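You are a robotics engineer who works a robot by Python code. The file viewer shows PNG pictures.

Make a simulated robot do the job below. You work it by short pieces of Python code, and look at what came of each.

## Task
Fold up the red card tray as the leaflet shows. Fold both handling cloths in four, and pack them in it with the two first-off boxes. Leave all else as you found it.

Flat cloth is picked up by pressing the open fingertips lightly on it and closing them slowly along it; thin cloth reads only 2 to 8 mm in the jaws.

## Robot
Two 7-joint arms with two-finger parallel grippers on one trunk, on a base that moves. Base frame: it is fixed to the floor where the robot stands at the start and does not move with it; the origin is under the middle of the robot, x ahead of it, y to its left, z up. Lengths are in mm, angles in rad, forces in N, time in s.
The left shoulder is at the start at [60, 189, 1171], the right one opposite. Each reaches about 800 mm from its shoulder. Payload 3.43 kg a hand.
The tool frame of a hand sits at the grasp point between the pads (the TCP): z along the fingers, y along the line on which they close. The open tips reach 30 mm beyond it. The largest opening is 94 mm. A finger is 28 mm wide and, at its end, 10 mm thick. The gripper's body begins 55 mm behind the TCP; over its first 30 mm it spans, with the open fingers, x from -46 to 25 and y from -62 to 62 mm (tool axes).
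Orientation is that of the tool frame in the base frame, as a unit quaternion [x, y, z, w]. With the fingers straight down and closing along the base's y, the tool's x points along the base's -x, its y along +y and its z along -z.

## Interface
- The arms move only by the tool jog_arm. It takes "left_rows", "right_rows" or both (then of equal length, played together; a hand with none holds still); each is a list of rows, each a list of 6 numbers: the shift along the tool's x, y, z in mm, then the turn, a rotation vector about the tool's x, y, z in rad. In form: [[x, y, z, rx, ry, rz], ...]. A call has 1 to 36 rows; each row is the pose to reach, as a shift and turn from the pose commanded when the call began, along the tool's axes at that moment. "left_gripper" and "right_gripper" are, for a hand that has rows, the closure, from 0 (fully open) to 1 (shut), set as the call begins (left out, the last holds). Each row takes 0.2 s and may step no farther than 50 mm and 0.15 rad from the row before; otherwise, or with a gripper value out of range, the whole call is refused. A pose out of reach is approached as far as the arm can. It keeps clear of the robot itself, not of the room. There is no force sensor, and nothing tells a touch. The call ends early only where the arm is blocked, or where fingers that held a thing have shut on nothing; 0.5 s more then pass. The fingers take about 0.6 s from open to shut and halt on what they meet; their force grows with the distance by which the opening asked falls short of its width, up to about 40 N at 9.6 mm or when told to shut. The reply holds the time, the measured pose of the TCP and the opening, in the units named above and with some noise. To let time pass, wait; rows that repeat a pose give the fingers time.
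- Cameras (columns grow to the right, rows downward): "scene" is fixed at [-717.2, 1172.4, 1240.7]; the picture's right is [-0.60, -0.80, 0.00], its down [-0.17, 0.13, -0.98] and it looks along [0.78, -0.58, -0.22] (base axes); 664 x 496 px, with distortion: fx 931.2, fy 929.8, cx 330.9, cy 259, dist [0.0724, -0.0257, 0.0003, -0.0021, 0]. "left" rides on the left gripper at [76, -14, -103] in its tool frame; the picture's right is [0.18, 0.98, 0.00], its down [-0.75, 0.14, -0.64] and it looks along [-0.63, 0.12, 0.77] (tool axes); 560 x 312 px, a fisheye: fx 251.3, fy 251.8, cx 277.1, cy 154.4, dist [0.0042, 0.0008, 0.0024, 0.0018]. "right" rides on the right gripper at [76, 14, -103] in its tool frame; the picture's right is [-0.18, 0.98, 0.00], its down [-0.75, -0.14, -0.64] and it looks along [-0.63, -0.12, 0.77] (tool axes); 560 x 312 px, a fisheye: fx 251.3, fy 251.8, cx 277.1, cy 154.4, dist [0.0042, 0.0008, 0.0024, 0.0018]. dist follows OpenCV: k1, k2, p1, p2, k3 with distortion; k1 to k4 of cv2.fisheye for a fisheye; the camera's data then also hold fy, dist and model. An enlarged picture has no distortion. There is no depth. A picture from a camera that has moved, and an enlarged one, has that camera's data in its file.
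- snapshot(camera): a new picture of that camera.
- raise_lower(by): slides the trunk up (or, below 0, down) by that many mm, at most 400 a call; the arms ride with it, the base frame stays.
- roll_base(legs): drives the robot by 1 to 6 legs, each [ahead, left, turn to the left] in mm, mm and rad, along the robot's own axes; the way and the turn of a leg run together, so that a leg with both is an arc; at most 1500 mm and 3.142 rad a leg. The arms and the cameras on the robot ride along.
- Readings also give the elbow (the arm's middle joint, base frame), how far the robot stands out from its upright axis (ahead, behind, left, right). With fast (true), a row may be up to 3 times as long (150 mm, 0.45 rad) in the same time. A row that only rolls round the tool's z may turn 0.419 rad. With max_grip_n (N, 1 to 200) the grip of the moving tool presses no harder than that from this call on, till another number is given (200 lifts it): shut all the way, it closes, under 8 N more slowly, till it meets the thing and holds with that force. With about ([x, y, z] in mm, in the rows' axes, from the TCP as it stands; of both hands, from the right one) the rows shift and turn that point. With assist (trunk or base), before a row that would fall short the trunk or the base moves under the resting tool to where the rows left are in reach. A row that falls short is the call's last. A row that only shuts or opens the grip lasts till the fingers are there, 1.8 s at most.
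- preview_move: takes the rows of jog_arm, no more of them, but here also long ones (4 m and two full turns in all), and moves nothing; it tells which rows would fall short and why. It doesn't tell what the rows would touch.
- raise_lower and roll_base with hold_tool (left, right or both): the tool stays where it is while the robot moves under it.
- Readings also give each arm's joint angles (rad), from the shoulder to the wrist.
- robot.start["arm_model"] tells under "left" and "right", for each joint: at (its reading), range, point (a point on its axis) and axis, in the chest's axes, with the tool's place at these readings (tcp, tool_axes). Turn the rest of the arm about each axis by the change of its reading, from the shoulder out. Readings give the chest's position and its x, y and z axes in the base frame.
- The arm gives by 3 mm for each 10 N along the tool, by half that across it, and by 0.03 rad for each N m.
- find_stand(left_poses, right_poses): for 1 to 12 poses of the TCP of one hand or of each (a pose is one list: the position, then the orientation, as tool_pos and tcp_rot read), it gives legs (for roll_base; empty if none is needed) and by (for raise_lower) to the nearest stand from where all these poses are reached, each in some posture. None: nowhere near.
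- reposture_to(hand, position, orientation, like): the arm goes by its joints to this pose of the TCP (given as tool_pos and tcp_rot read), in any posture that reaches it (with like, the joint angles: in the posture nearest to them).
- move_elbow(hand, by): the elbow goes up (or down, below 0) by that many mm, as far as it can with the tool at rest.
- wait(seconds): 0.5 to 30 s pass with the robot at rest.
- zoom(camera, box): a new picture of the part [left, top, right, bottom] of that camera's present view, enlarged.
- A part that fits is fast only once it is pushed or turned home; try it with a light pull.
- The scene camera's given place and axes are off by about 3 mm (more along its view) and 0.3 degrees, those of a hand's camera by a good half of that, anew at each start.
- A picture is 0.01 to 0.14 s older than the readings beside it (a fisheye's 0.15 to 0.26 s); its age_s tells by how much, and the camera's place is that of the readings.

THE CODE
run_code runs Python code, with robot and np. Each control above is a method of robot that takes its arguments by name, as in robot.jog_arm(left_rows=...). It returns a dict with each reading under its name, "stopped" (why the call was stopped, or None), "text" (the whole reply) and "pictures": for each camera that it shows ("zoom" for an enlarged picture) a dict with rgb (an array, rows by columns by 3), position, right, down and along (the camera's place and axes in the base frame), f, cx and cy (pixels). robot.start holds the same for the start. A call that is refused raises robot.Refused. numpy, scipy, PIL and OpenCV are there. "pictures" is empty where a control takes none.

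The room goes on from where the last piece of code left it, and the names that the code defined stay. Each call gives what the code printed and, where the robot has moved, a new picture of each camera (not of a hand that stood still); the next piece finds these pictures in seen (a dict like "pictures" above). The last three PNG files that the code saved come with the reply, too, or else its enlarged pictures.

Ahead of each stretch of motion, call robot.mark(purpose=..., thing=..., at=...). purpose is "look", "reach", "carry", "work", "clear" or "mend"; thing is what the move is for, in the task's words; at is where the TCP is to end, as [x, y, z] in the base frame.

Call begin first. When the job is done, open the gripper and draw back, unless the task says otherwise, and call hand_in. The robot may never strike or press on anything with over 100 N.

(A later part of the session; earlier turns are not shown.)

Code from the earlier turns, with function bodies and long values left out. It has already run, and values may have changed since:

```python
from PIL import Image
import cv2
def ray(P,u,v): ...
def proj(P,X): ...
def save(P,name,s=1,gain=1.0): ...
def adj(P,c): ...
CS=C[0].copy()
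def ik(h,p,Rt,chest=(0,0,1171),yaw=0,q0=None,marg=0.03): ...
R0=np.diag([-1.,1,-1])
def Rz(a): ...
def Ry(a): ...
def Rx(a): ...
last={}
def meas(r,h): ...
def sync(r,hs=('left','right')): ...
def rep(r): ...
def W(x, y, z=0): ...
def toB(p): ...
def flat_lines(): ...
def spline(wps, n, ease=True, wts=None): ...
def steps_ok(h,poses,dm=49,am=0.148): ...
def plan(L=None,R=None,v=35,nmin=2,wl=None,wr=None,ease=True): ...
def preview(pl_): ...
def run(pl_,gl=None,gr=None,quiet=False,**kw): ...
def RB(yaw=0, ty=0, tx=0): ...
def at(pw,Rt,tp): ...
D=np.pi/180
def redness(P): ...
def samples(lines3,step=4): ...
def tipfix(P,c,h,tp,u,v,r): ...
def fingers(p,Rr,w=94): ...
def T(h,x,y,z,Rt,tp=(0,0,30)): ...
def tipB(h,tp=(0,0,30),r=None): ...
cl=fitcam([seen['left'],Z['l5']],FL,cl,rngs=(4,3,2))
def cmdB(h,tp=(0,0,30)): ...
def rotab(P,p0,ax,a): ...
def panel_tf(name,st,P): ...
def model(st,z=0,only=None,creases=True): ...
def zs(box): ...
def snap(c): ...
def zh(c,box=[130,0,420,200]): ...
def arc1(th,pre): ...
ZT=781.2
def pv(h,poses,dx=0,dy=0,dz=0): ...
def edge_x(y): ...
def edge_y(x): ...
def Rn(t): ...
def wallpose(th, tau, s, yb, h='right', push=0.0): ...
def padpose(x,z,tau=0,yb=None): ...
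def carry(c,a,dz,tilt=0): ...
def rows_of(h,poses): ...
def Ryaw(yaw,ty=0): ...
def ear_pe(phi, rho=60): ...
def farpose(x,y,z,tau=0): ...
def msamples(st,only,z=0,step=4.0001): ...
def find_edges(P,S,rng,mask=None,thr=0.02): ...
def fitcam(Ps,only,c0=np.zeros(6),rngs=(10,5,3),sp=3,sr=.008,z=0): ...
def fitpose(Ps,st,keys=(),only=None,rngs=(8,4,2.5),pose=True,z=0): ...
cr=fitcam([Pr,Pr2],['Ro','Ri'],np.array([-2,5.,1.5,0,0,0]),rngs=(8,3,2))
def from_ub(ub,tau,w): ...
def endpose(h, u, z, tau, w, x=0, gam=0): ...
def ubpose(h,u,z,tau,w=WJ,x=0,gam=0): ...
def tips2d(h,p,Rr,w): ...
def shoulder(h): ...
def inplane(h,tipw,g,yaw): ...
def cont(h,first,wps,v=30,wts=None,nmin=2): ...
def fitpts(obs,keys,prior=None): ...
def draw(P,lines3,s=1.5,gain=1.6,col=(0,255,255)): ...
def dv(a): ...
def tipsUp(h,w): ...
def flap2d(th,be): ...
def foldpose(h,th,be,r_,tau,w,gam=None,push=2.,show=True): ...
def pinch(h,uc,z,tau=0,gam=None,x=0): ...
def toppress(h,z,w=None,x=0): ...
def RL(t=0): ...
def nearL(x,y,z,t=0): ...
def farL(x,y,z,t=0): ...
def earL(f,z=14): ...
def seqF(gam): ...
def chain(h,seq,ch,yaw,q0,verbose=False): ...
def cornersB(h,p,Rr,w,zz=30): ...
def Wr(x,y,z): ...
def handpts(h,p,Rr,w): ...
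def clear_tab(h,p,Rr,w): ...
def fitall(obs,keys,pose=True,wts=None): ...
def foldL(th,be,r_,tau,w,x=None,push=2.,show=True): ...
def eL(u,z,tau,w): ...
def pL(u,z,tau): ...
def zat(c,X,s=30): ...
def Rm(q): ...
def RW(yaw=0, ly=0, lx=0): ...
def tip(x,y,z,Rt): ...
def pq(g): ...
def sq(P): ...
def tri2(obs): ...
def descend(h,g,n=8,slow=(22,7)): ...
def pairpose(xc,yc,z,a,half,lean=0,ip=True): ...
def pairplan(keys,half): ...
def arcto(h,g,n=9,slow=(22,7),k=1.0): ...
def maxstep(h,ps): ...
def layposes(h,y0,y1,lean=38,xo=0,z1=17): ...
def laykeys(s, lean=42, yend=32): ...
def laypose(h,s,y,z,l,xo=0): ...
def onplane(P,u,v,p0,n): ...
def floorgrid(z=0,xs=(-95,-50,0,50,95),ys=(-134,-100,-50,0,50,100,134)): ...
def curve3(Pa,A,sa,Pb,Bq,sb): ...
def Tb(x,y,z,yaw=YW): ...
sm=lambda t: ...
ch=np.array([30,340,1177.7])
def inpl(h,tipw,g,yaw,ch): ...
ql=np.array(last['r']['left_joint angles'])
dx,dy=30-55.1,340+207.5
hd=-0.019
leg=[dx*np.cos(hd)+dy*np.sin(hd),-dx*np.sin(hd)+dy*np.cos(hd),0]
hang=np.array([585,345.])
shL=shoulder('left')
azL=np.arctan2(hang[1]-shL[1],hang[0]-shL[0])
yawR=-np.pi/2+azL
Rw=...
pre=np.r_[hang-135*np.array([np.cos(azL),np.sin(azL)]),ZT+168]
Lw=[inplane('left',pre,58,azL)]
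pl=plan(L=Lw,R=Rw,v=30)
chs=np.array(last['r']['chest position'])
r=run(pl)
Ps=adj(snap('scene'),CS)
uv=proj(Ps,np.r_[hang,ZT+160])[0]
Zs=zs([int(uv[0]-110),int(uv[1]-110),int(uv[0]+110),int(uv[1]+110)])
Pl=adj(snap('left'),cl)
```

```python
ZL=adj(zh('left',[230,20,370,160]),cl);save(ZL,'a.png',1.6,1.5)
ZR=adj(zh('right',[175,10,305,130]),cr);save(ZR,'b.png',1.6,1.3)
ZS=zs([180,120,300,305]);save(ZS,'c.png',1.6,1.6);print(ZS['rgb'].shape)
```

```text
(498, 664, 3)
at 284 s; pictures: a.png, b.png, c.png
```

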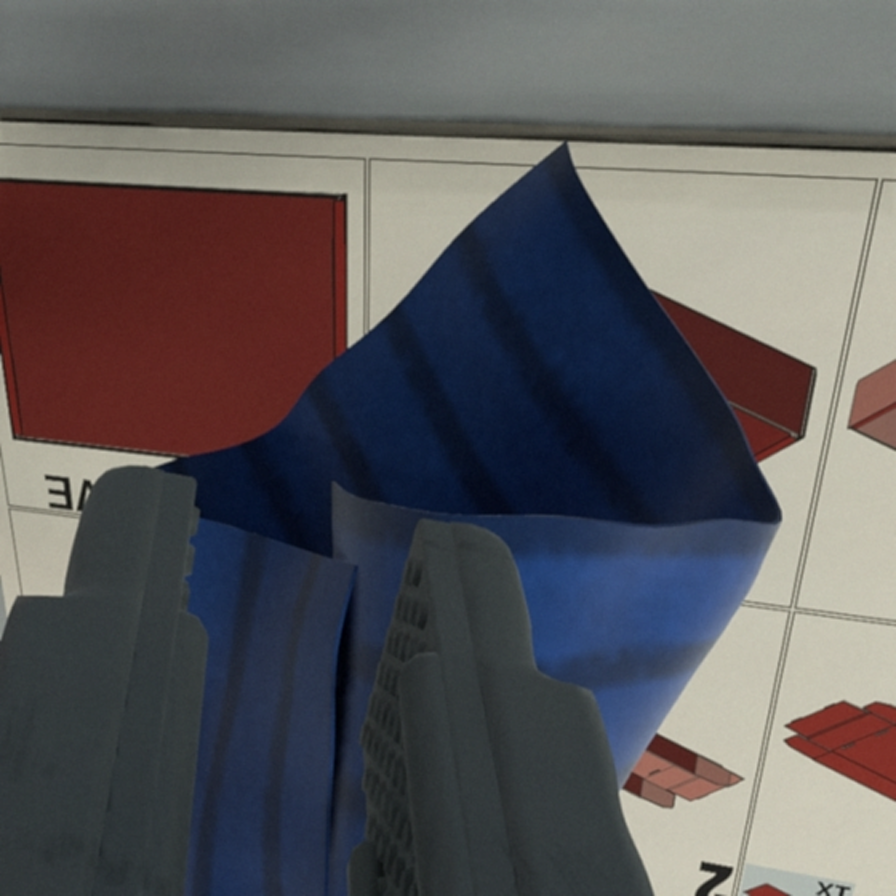

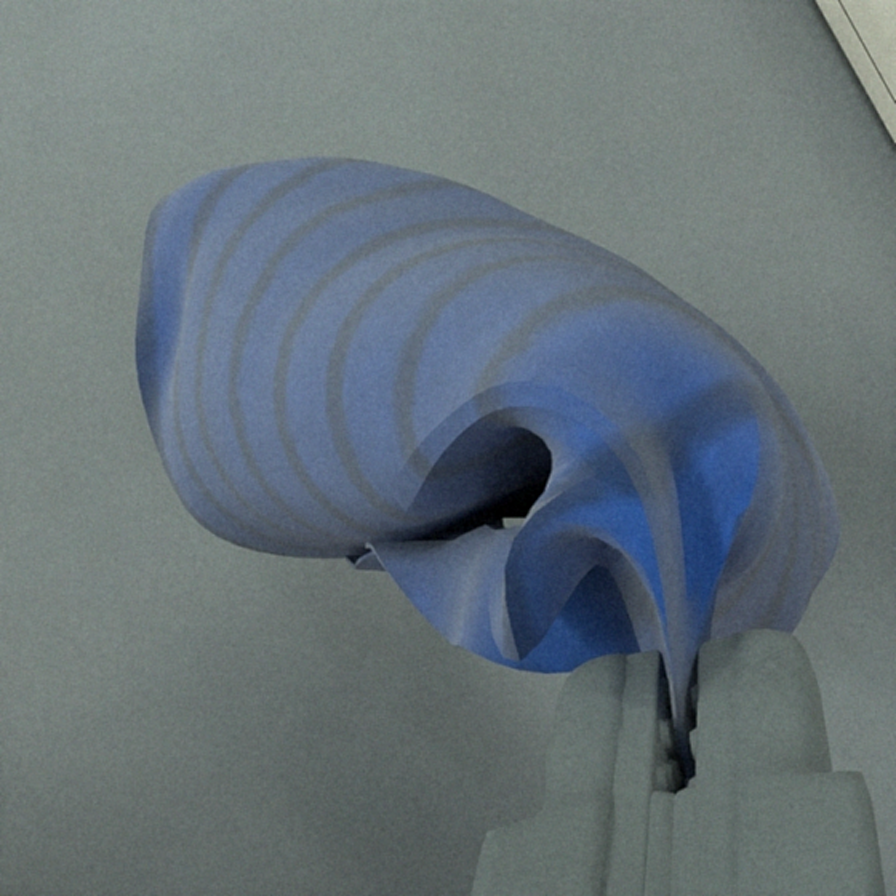

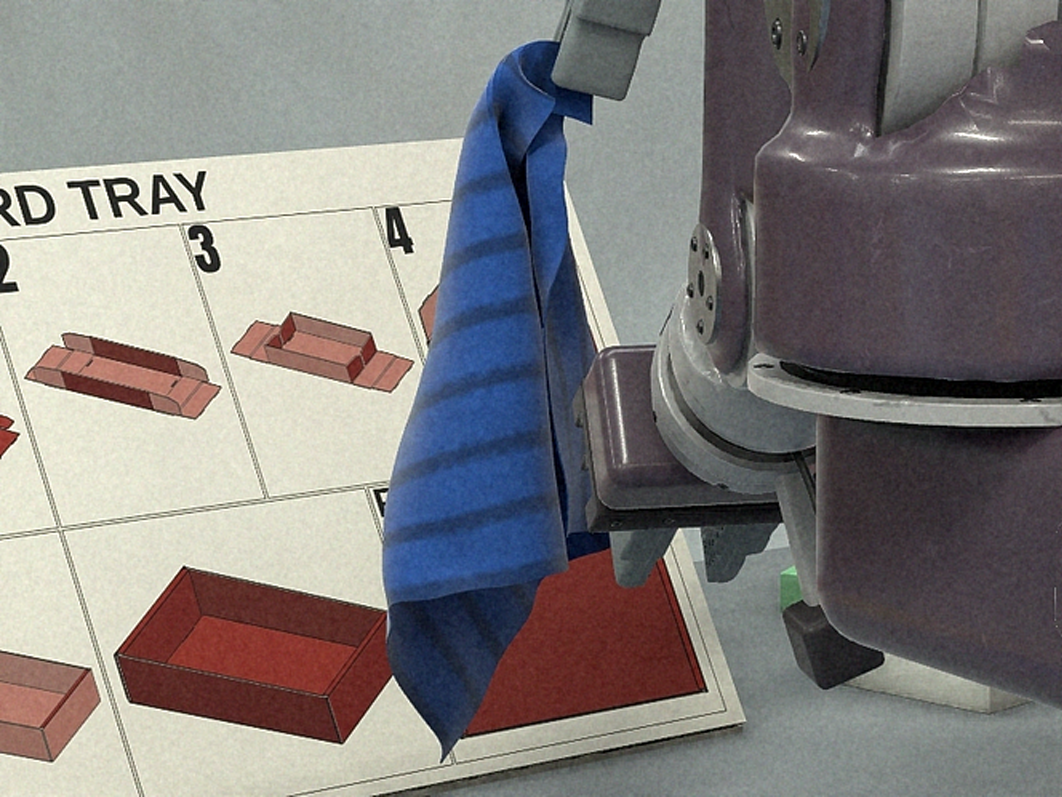

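```python
k=1.6
pts={'Lc':[(ZL,333/k,481/k),(ZS,566/k,571/k)],'Rc':[(ZL,355/k,566/k),(ZS,568/k,532/k)],'bot':[(ZL,567/k,142/k),(ZS,442/k,764/k)],'Lfold':[(ZL,780/k,520/k),(ZS,389/k,604/k)]}
X={}
for n,o in pts.items():
    X[n],e=tri2(o);print(n,(X[n]-[0,0,ZT]).round(1),np.round(e,1),'in ZR',(proj(ZR,X[n])[0]*k).round())
p,Rr=meas(last['r'],'right');print('right tip',(p+Rr@[0,0,30]-[0,0,ZT]).round(1),Rr.round(2))
p,Rr=meas(last['r'],'left');print('left tip',(p+Rr@[0,0,30]-[0,0,ZT]).round(1),Rr.round(2))
```

```text
Lc [565.9 368.2 137.6] 0.2 in ZR [418. 557.]
Rc [548.9 378.3 155.3] 1.5 in ZR [322. 571.]
bot [622.9 392.2  53.2] 1.0 in ZR [525. 319.]
Lfold [563.6 447.4 135.3] 0.1 in ZR [152. 208.]
right tip [584.7 346.  322.9] [[ 0.3   0.88  0.35]
 [ 0.92 -0.37  0.14]
 [ 0.25  0.28 -0.93]]
left tip [457.9 393.3 168.2] [[-0.5   0.36  0.79]
 [ 0.19  0.93 -0.3 ]
 [-0.85  0.   -0.53]]
at 284 s; pictures: none, as the robot has not moved
```

```python
y2=yawR-0.42
Rw=[inplane('right',np.array([628,336,ZT+300]),25,yawR-0.25),inplane('right',np.array([636,330,ZT+274]),24,y2),inplane('right',np.array([612,330,ZT+254]),22,y2),inplane('right',np.array([560,330,ZT+238]),18,y2)]
pl=plan(R=Rw,v=17);print(len(pl['right']));preview(pl)
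Q,e,m=chain('right',pl['right'],chs,-0.027,np.array(last['r']['right_joint angles']));print(Q[::3].round(2),round(e,1),m.round(2))
```

```text
14
preview: every row is in reach
[[-0.39  0.6  -0.06  1.57  0.    0.64  2.32]
 [-0.36  0.68 -0.06  1.49  0.    0.61  2.46]
 [-0.34  0.75 -0.05  1.45  0.    0.56  2.66]
 [-0.36  0.7   0.    1.57  0.    0.5   2.68]
 [-0.38  0.64  0.03  1.68  0.    0.47  2.71]] 0.0 [1.86 0.92 0.39 0.87 2.86 0.32 0.29]
at 284 s; pictures: scene
```

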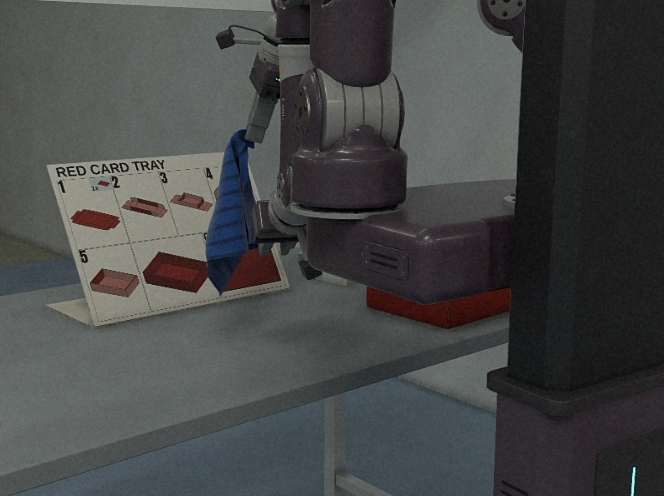

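```python
robot.mark(purpose='mend',thing='blue handling cloth',at=[float(v) for v in pl['right'][-1][0]])
r=run(pl)
import time;time.sleep(1.0)
ZL=adj(zh('left',[215,10,385,180]),cl);save(ZL,'a.png',1.6,1.5)
ZR=adj(zh('right',[165,0,345,150]),cr);save(ZR,'b.png',1.6,1.3)
ZS=zs([190,170,330,330]);save(ZS,'c.png',1.6,1.6)
```

```text
t=287.7 stopped=None
 left p=[434.1 402.2 965.3] w=22.0 q=[-0.33 -0.09  1.39  1.83 -0.   -1.   -0.  ] dp=[-0.8  0.6  0.2] dr=[ 0.002  0.002 -0.004]
 right p=[ 550.4  327.2 1048.2] w=2.4 q=[-0.39  0.61  0.06  1.69 -0.    0.47  2.72] dp=[-0.9  0.5  0.5] dr=[-0.002  0.002  0.001]
right joints allow a turn about the tool's z of: [0.175, -5.76]
at 289 s; pictures: scene, right, a.png, b.png, c.png
```

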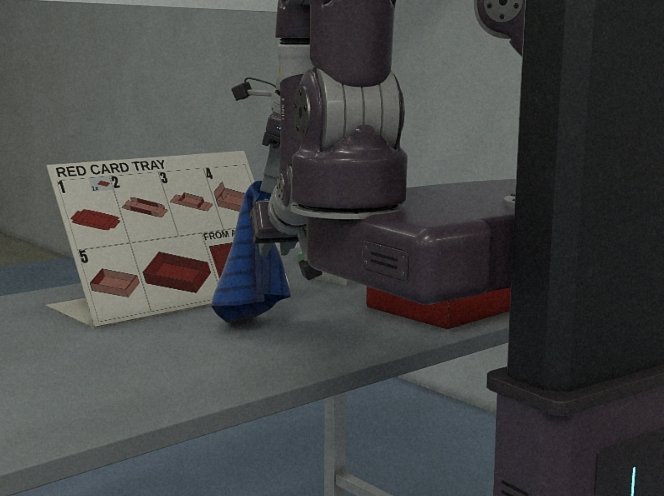

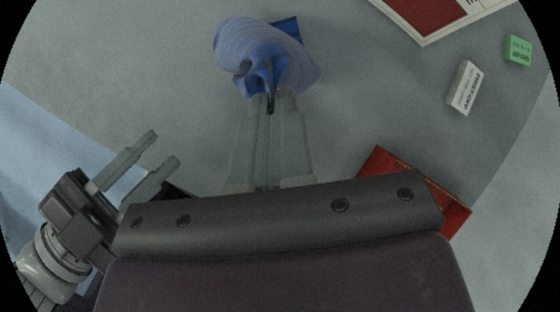

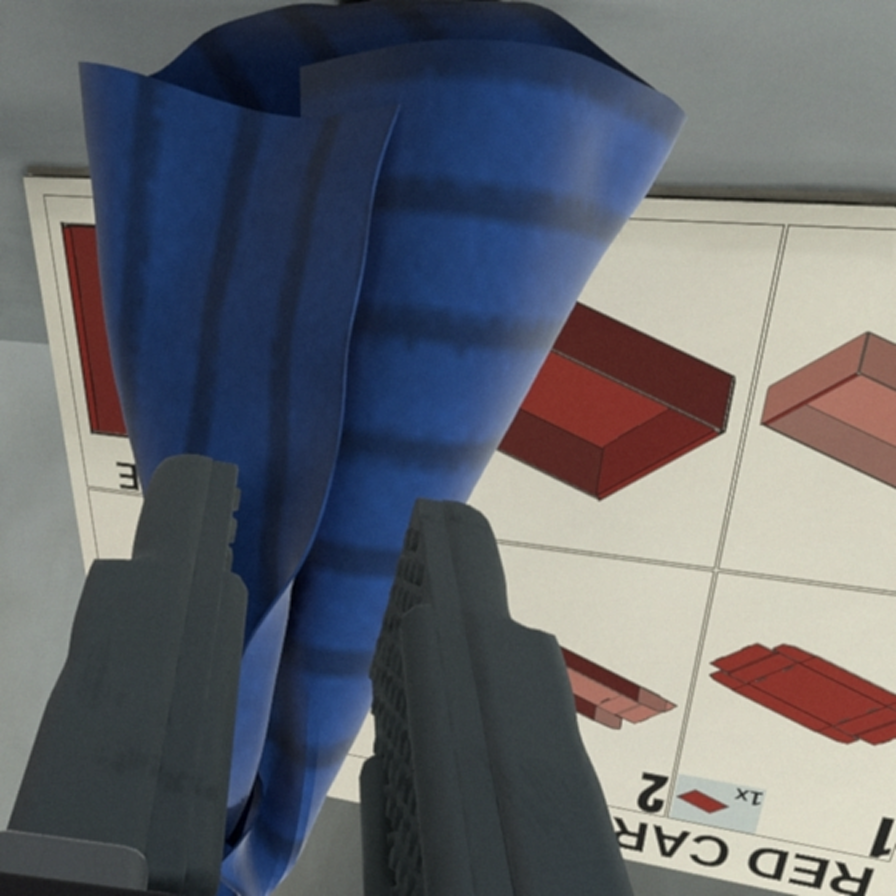

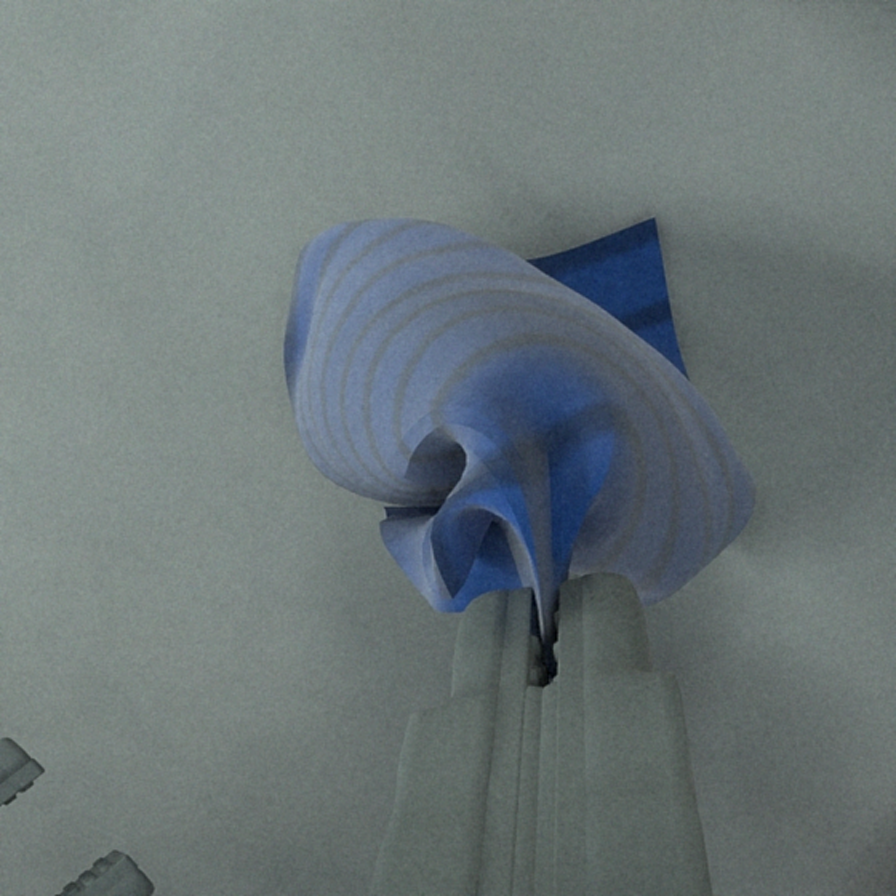

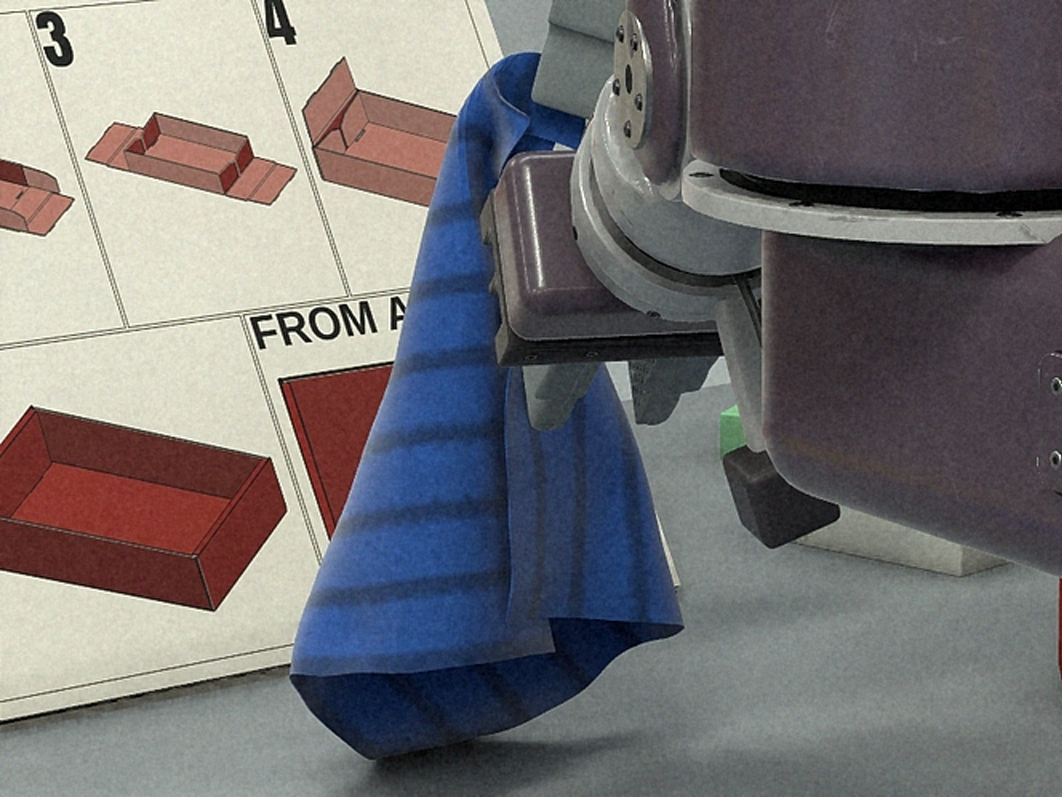

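```python
def c3(Pa,A,sa,Pb,Bq,sb,P3=None,s3=1.6):
    Bq=np.array(Bq,float)/sb;t=np.linspace(0,len(Bq)-1,300);Bi=np.c_[np.interp(t,range(len(Bq)),Bq[:,0]),np.interp(t,range(len(Bq)),Bq[:,1])];o=[]
    for a in A:
        res=[tri2([(Pa,a[0]/sa,a[1]/sa),(Pb,*b)]) for b in Bi];i=np.argmin([x[1] for x in res]);o.append(res[i][0])
        print(a,(res[i][0]-[0,0,ZT]).round(),round(res[i][1],1),(proj(P3,res[i][0])[0]*s3).round() if P3 is not None else '')
    return np.array(o)
pts={'Lc':[(ZL,301/k,67/k),(ZS,554/k,652/k)],'Rc':[(ZL,400/k,103/k),(ZS,507/k,620/k)],'Rc3':[(ZL,400/k,103/k),(ZR,380/k,521/k)],'Rfold':[(ZL,80/k,63/k),(ZS,684/k,628/k)],'Lfold':[(ZL,685/k,111/k),(ZS,290/k,676/k)]}
for n,o in pts.items():
    X[n],e=tri2(o);print(n,(X[n]-[0,0,ZT]).round(1),np.round(e,1),'in ZR',(proj(ZR,X[n])[0]*k).round())
ZS2=zs([240,235,290,315]);save(ZS2,'a.png',1.6,1.8)
ZR2=adj(zh('right',[220,55,280,110]),cr);save(ZR2,'b.png',1.6,1.4)
ZL2=adj(zh('left',[255,10,315,90]),cl);save(ZL2,'c.png',1.6,1.8)
```

```text
Lc [555.4 345.4  54.8] 2.0 in ZR [502. 517.]
Rc [534.5 375.6  73. ] 0.4 in ZR [378. 525.]
Rc3 [535.7 375.3  72.1] 0.3 in ZR [381. 522.]
Rfold [565.4 285.9  51.3] 2.2 in ZR [671. 595.]
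Lfold [586.3 427.8  49.9] 1.5 in ZR [317. 254.]
at 289 s; pictures: a.png, b.png, c.png
```

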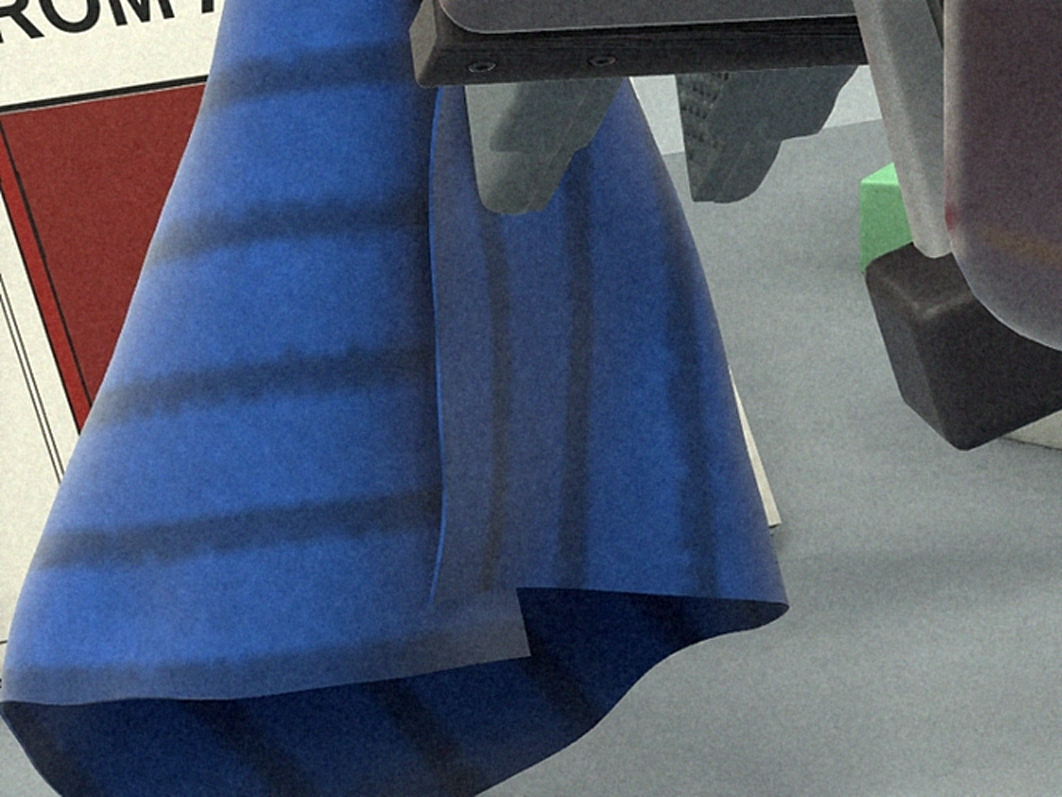

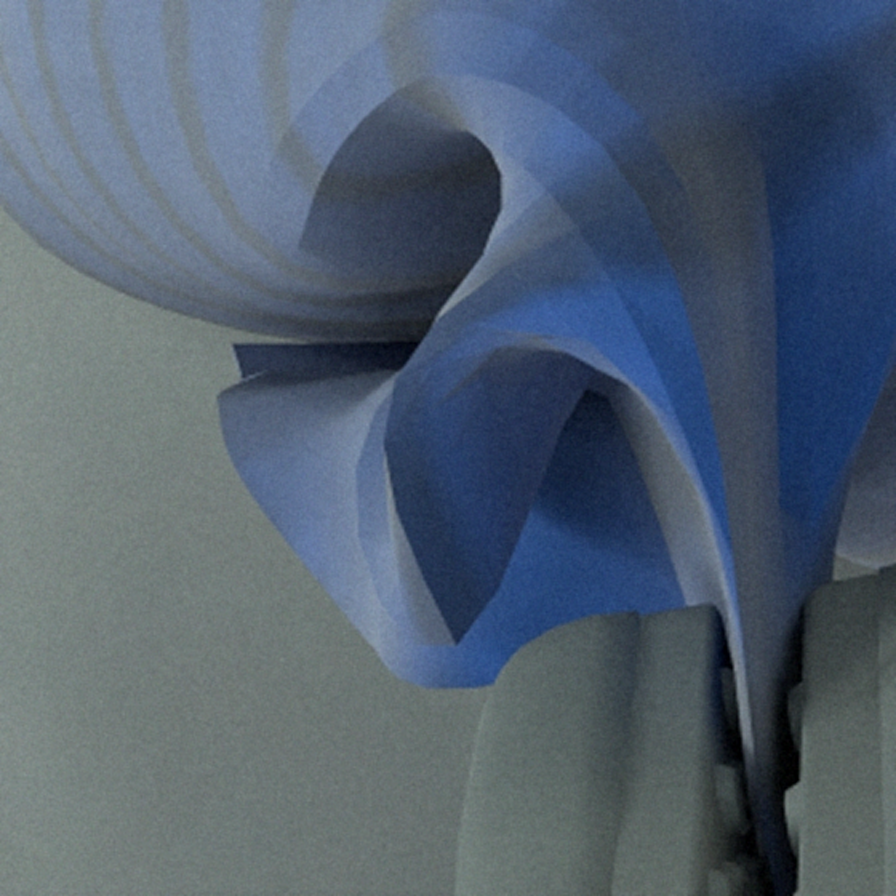

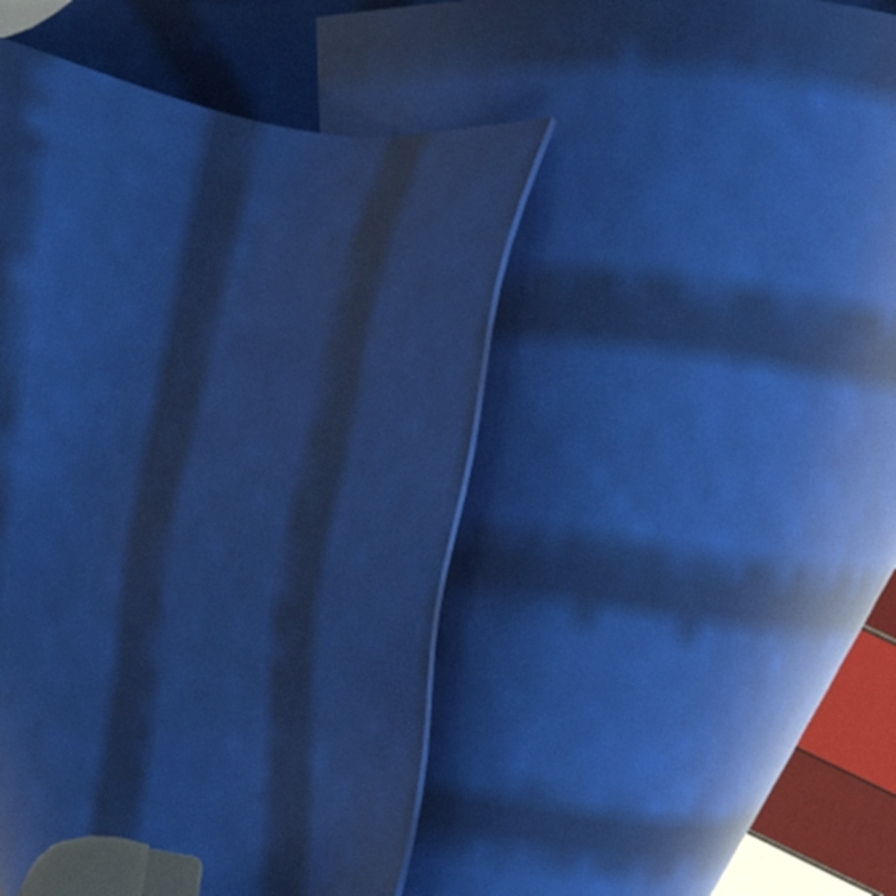

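```python
for a,b in [((553,118),(430,603)),((402,137),(487,592)),((230,118),(570,588)),((15,45),(705,597)),((317,17),(529,655))]:
    Xp,e=tri2([(ZL2,a[0]/k,a[1]/k),(ZS2,b[0]/k,b[1]/k)]);print((Xp-[0,0,ZT]).round(1),round(e,1),(proj(ZR2,Xp)[0]*k).round())
print('upright edge')
E=c3(ZL2,[(520,215),(495,320),(480,400),(462,510),(437,620),(428,720),(418,820)],k,ZS2,[(430,603),(438,560),(442,510),(439,430),(435,330),(431,240),(432,160),(440,90)],k,ZR2)
print('left wing lower edge (ZS vs ZR outline)')
Lw_=c3(ZS,[(500,660),(450,667),(400,673),(350,675),(300,676)],k,ZR,[(440,505),(400,503),(370,497),(335,485),(310,460),(297,430),(287,380),(284,340),(290,300),(300,255)],k,ZL)
print(ZL['position'].round(),ZR['position'].round())
```

```text
[535.1 376.6  72.3] 0.6 [207. 391.]
[546.7 358.1  69.2] 1.0 [450. 394.]
[554.9 336.2  64.7] 0.9 [698. 448.]
[549.5 312.8  60.6] 1.2 [868. 630.]
[556.2 343.8  53.8] 0.8 [636. 379.]
upright edge
(520, 215) [533. 376.  83.] 0.0 [187. 433.]
(495, 320) [533. 375.  92.] 0.0 [192. 443.]
(480, 400) [535. 374.  99.] 0.1 [198. 442.]
(462, 510) [536. 374. 109.] 0.1 [195. 447.]
(437, 620) [539. 372. 118.] 0.0 [220. 439.]
(428, 720) [538. 373. 128.] 0.0 [190. 457.]
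(418, 820) [536. 374. 138.] 0.1 [153. 484.]
left wing lower edge (ZS vs ZR outline)
(500, 660) [541. 374.  58.] 0.0 [414.  42.]
(450, 667) [537. 397.  60.] 0.0 [522.  45.]
(400, 673) [545. 411.  59.] 0.1 [600.  61.]
(350, 675) [559. 422.  57.] 0.0 [656.  88.]
(300, 676) [578. 430.  53.] 0.0 [693. 117.]
[310. 435. 955.] [ 579.  364. 1172.]
at 289 s; pictures: none, as the robot has not moved
```

```python
az=-55*D;Rg=Rz(az)@Ry(-60*D)@R0;f=Rg[:,2];nrm=Rg[:,1]
edge=np.array([534,375.3,ZT+93.])
def gp(d,o=-8): return at(edge+f*d+nrm*o,Rg,[0,0,30])
pl=plan(L=[gp(-75),gp(-32)],v=22);print(len(pl['left']));preview(pl)
Q,e,m=chain('left',pl['left']+[gp(26)],chs,-0.027,np.array(last['r']['left_joint angles']));print(Q[::2].round(2),round(e,1),m.round(2))
print([(p+Rr@[0,0,30]-[0,0,ZT]).round().tolist() for p,Rr in pl['left']])
```

```text
7
preview: every row is in reach
[[-0.18 -0.06  1.4   1.81 -0.23 -1.02  0.  ]
 [ 0.14  0.12  1.33  1.67 -0.82 -1.01  0.03]
 [ 0.24  0.38  1.19  1.45 -1.25 -1.    0.13]
 [ 0.13  0.48  1.18  1.35 -1.14 -0.99  0.14]] 0.0 [2.01 0.25 0.26 0.76 1.62 0.99 2.83]
[[462.0, 406.0, 165.0], [467.0, 418.0, 159.0], [474.0, 425.0, 150.0], [483.0, 426.0, 140.0], [492.0, 423.0, 129.0], [503.0, 409.0, 117.0], [512.0, 393.0, 109.0]]
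at 289 s; pictures: scene
```

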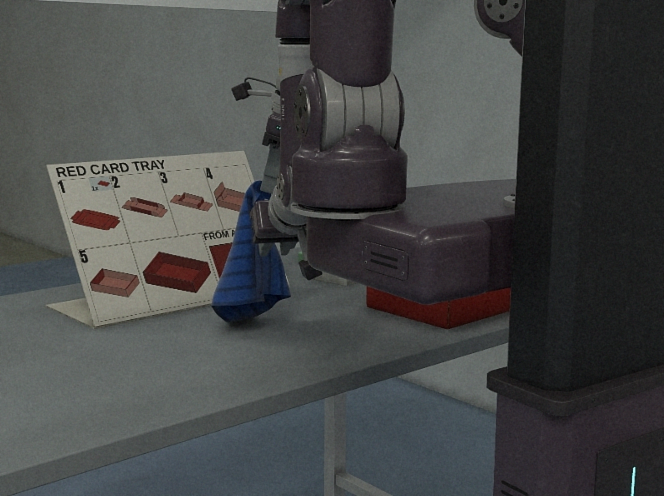

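```python
pl=plan(L=[gp(-58),gp(-32)],v=18);print(len(pl['left']))
robot.mark(purpose='reach',thing='blue handling cloth',at=[float(v) for v in gp(26)[0]])
r=run(pl,gl=1-32/94)
ZL=adj(zh('left',[225,20,345,140]),cl)
ZR=adj(zh('right',[165,20,295,130]),cr);save(ZR,'b.png',1.6,1.3)
im=cv2.resize(np.clip(ZL['rgb']*1.6,0,255).astype(np.uint8),None,fx=1.6,fy=1.6,interpolation=cv2.INTER_CUBIC)
for d in (-32,-15,0,13,26):
    for o,c in((8,(255,0,0)),(-24,(0,255,0))):
        for xx in(-13,13):
            u=proj(ZL,edge+f*d+nrm*o+Rg[:,0]*xx)[0]*1.6;cv2.circle(im,(int(u[0]),int(u[1])),3,c,-1)
for Xp in list(E)+[X['Rc3']]:
    u=proj(ZL,Xp)[0]*1.6;cv2.circle(im,(int(u[0]),int(u[1])),4,(255,255,0),1)
Image.fromarray(im).save('a.png')
ZS=zs([200,230,300,320]);save(ZS,'c.png',1.4,1.6)
```

```text
7
t=290.9 stopped=None
 left p=[496.6 414.8 904.8] w=32.0 q=[ 0.14  0.45  1.21  1.34 -1.15 -0.98  0.15] dp=[-0.   0.1 -0.4] dr=[ 0.     0.001 -0.001]
 right p=[ 551.   326.9 1048.4] w=2.4 q=[-0.39  0.61  0.06  1.69 -0.    0.47  2.72] dp=[-0.3  0.2  0.7] dr=[-0.001  0.003  0.004]
left joints allow a turn about the tool's z of: [3.316, -2.967]
at 291 s; pictures: scene, left, b.png, a.png, c.png
```

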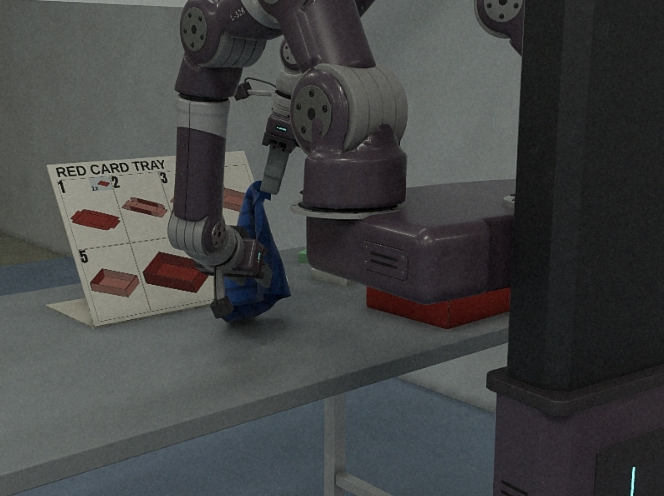

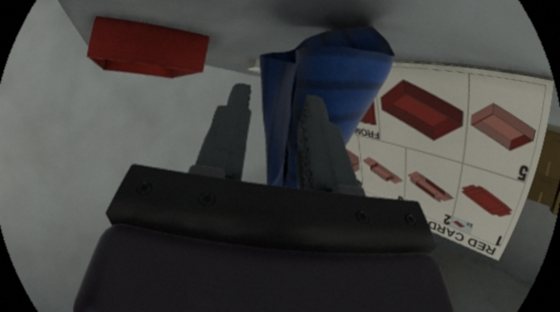

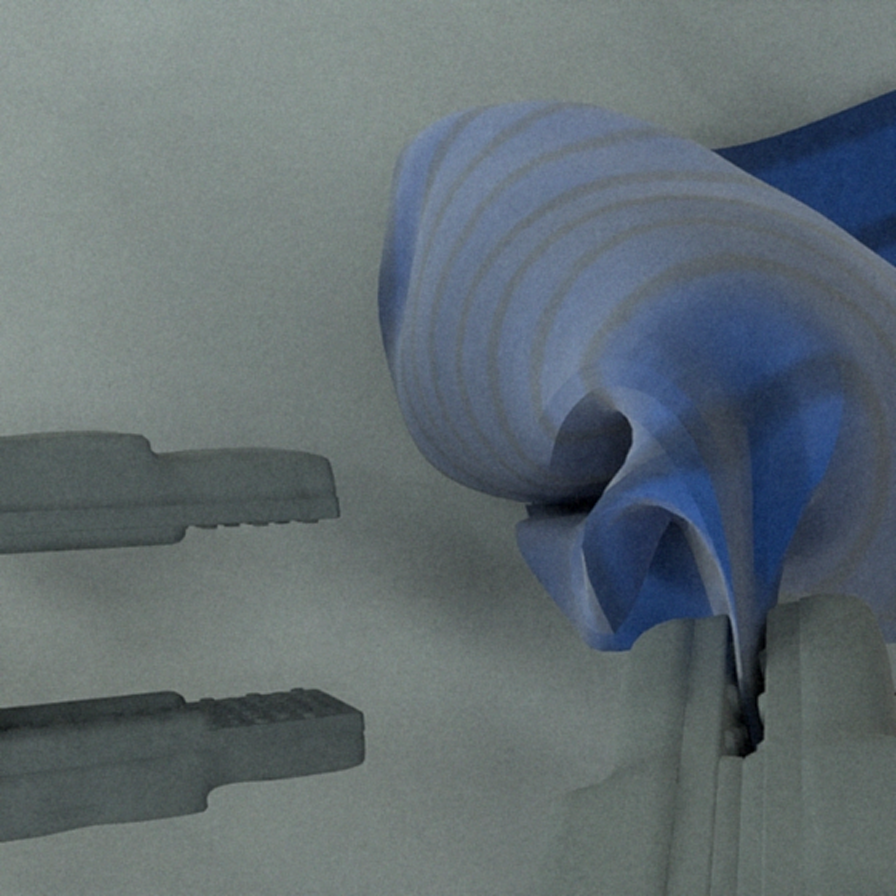

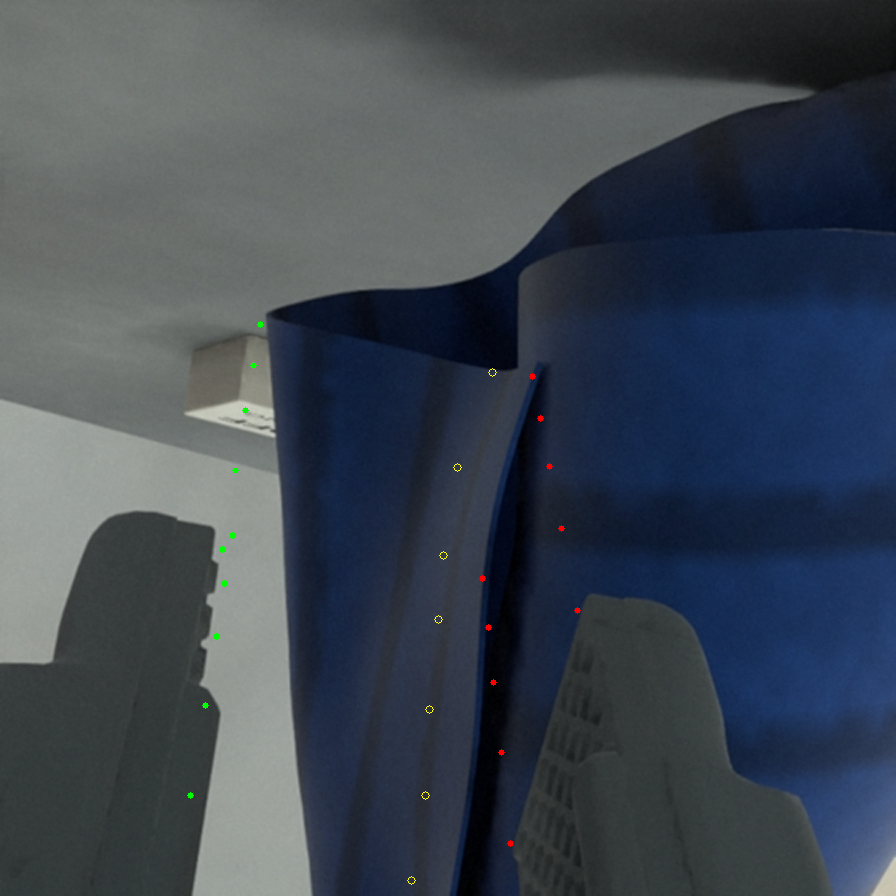

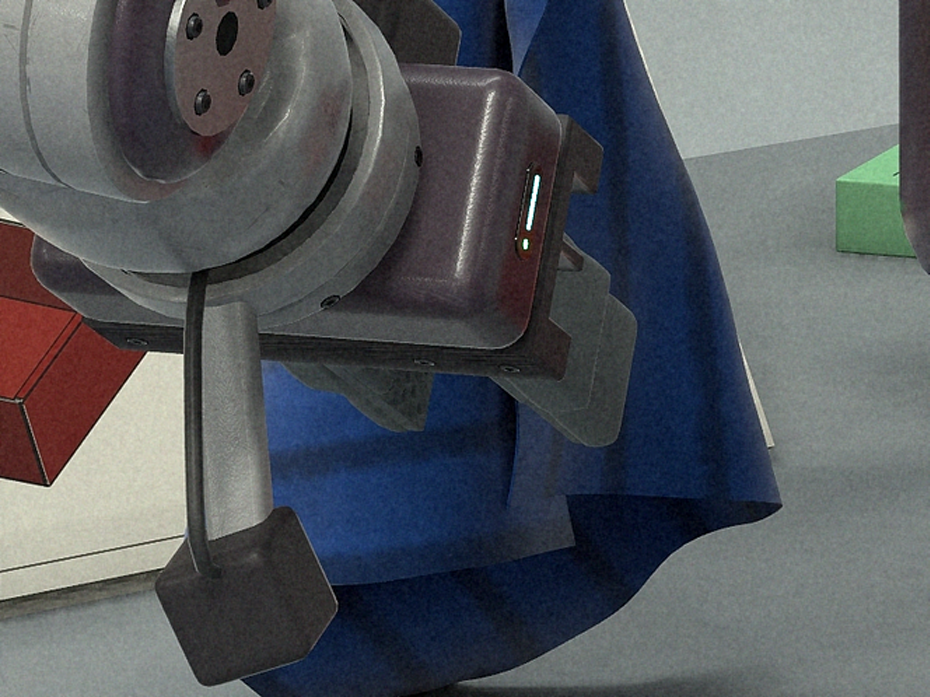

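```python
for o in ([(ZL,541/k,362/k),(ZR,526/k,507/k)],[(ZL,541/k,362/k),(ZS,506/1.4,503/1.4)]):
    Xp,e=tri2(o);print((Xp-[0,0,ZT]).round(1),round(e,1),(Rg.T@(Xp-edge)).round(1))
seq=[gp(-22,-4),gp(-10,-1),gp(2,-1),gp(13,-1.5),gp(22,-2),gp(28,-2)]
r=run({'left':seq})
ZL=adj(zh('left',[225,20,345,140]),cl);save(ZL,'a.png',1.6,1.8)
ZR=adj(zh('right',[185,20,315,130]),cr);save(ZR,'b.png',1.6,1.3)
ZS=zs([220,240,310,320]);save(ZS,'c.png',1.4,1.6)
```

```text
[540.4 375.6  69.8] 1.4 [18.4  5.4 14.6]
[555.3 362.2  65.9] 0.4 [11.9  9.9 33.4]
t=292.6 stopped=None
 left p=[530.8 375.7 875.2] w=32.0 q=[ 0.01  0.64  1.14  1.16 -1.04 -0.94  0.2 ] dp=[-0.6  0.1  0. ] dr=[-0.001 -0.     0.001]
 right p=[ 551.1  327.  1048.4] w=2.4 q=[-0.39  0.61  0.06  1.69 -0.    0.47  2.72] dp=[-0.2  0.3  0.7] dr=[-0.002  0.     0.003]
left joints allow a turn about the tool's z of: [3.491, -2.967]
at 293 s; pictures: scene, left, a.png, b.png, c.png
```

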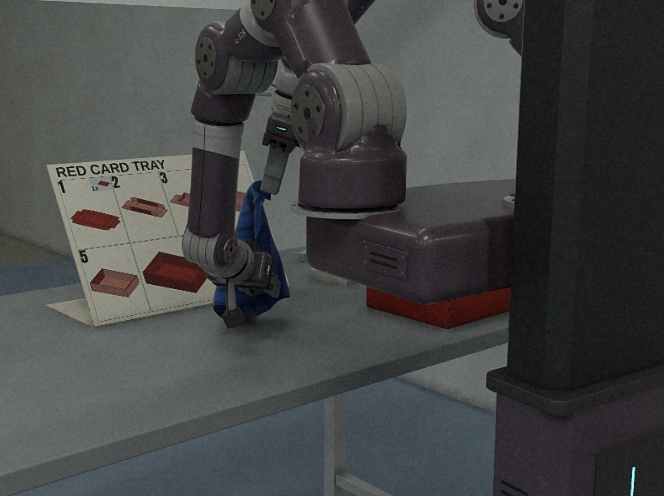

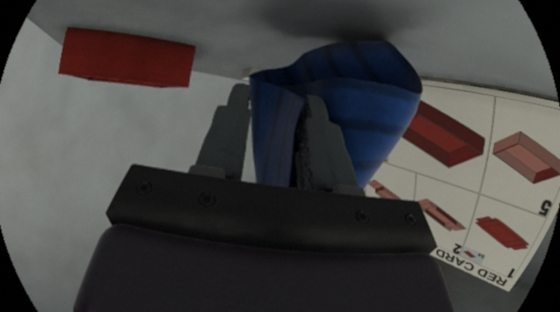

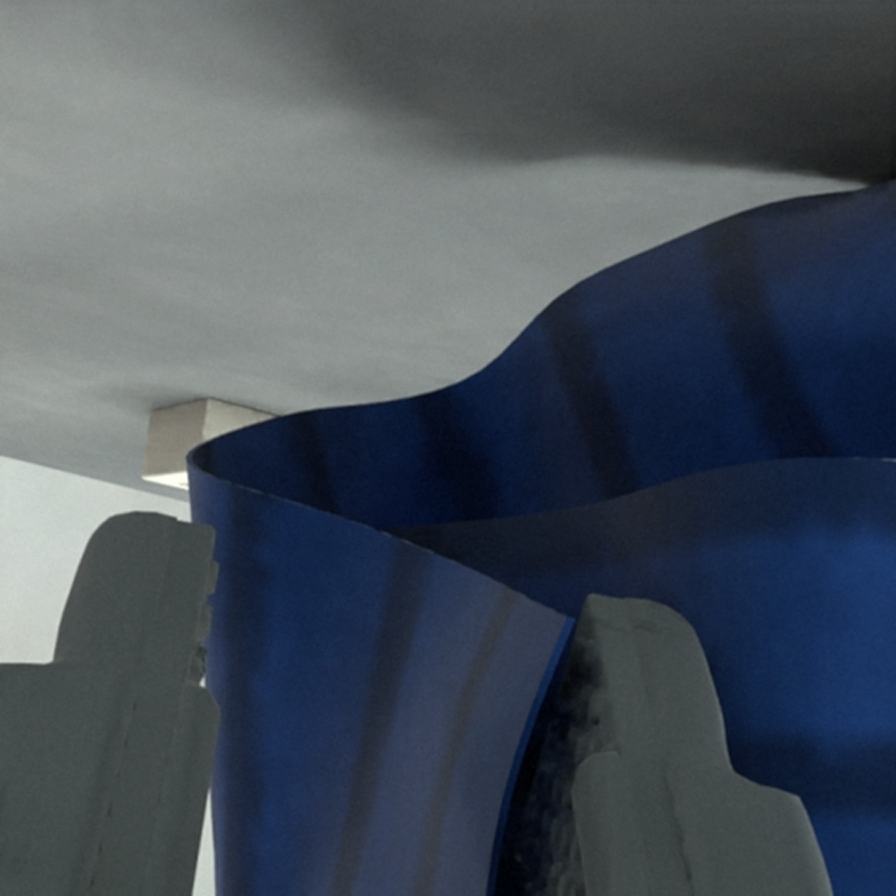

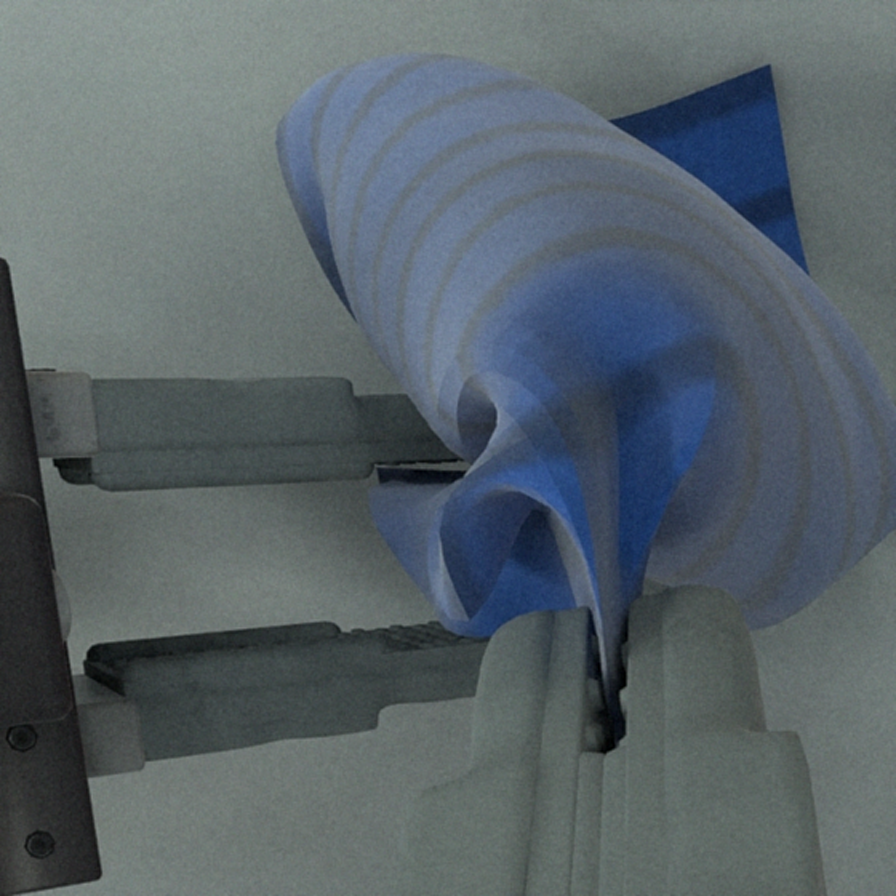

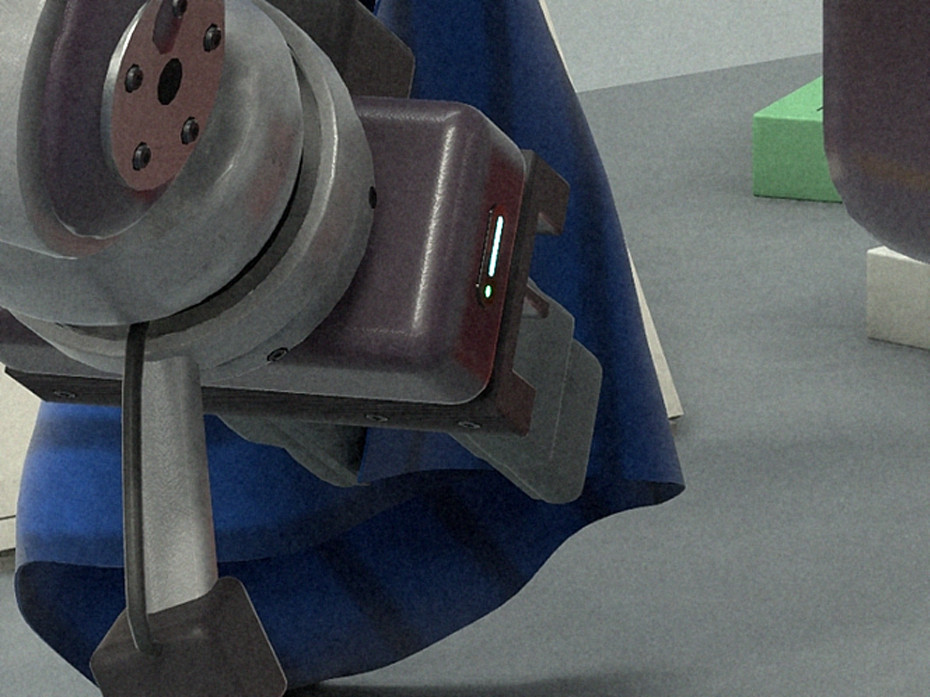

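```python
p,Rr=meas(last['r'],'left')
for o in ([(ZL,572/k,618/k),(ZR,377/k,466/k)],[(ZL,572/k,618/k),(ZS,361/1.4,484/1.4)],[(ZR,377/k,466/k),(ZS,361/1.4,484/1.4)]):
    Xp,e=tri2(o);print((Xp-[0,0,ZT]).round(1),round(e,1),'tool',(Rr.T@(Xp-p)).round(1))
for uv in [(572,618),(545,680),(515,760),(497,830),(490,890)]:
    for yy in (13,11):
        o_=ZL['position'];d_=ray(ZL,uv[0]/k,uv[1]/k);d_=d_[1] if isinstance(d_,tuple) else d_
        t=(yy-Rr[:,1]@(o_-p))/(Rr[:,1]@d_);print(uv,yy,(Rr.T@(o_+t*d_-p)).round(1),end=' | ')
    print()
```

```text
[544.3 378.2  69.9] 0.2 tool [18.  12.5 16.9]
[551.9 370.   68.2] 1.3 tool [14.  14.  27.4]
[543.2 376.5  70. ] 1.8 tool [17.6 10.7 17.5]
(572, 618) 13 [17.5 13.  18. ] | (572, 618) 11 [22.  11.   8.9] | 
(545, 680) 13 [ 9.6 13.  21.5] | (545, 680) 11 [14.7 11.  12.2] | 
(515, 760) 13 [-0.6 13.  24.7] | (515, 760) 11 [ 5.1 11.  15.1] | 
(497, 830) 13 [-8.1 13.  24. ] | (497, 830) 11 [-1.8 11.  14.5] | 
(490, 890) 13 [-12.   13.   19.7] | (490, 890) 11 [-5.4 11.  10.5] |
at 293 s; pictures: none, as the robot has not moved
```

```python
g1=gp(38,0);g1=(g1[0]+Rg[:,0]*3,Rg)
g0=gp(34,-1);g0=(g0[0]+Rg[:,0]*2,Rg)
r=run({'left':[g0]+[g1]*10},gl=1,max_grip_n=7.5)
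ZL=adj(zh('left',[225,20,345,140]),cl);save(ZL,'a.png',1.6,1.8)
ZR=adj(zh('right',[185,20,315,130]),cr);save(ZR,'b.png',1.6,1.3)
```

```text
t=295.6 stopped=None
 left p=[537.3 370.8 867.4] w=6.4 q=[-0.    0.69  1.12  1.12 -1.04 -0.93  0.21] dp=[ 0.2 -0.1 -0.2] dr=[-0.001  0.004  0.   ]
 right p=[ 551.1  326.9 1048.4] w=2.4 q=[-0.39  0.61  0.06  1.69 -0.    0.47  2.72] dp=[-0.2  0.2  0.7] dr=[-0.002  0.     0.003]
left joints allow a turn about the tool's z of: [3.491, -2.967]
at 296 s; pictures: scene, left, a.png, b.png
```

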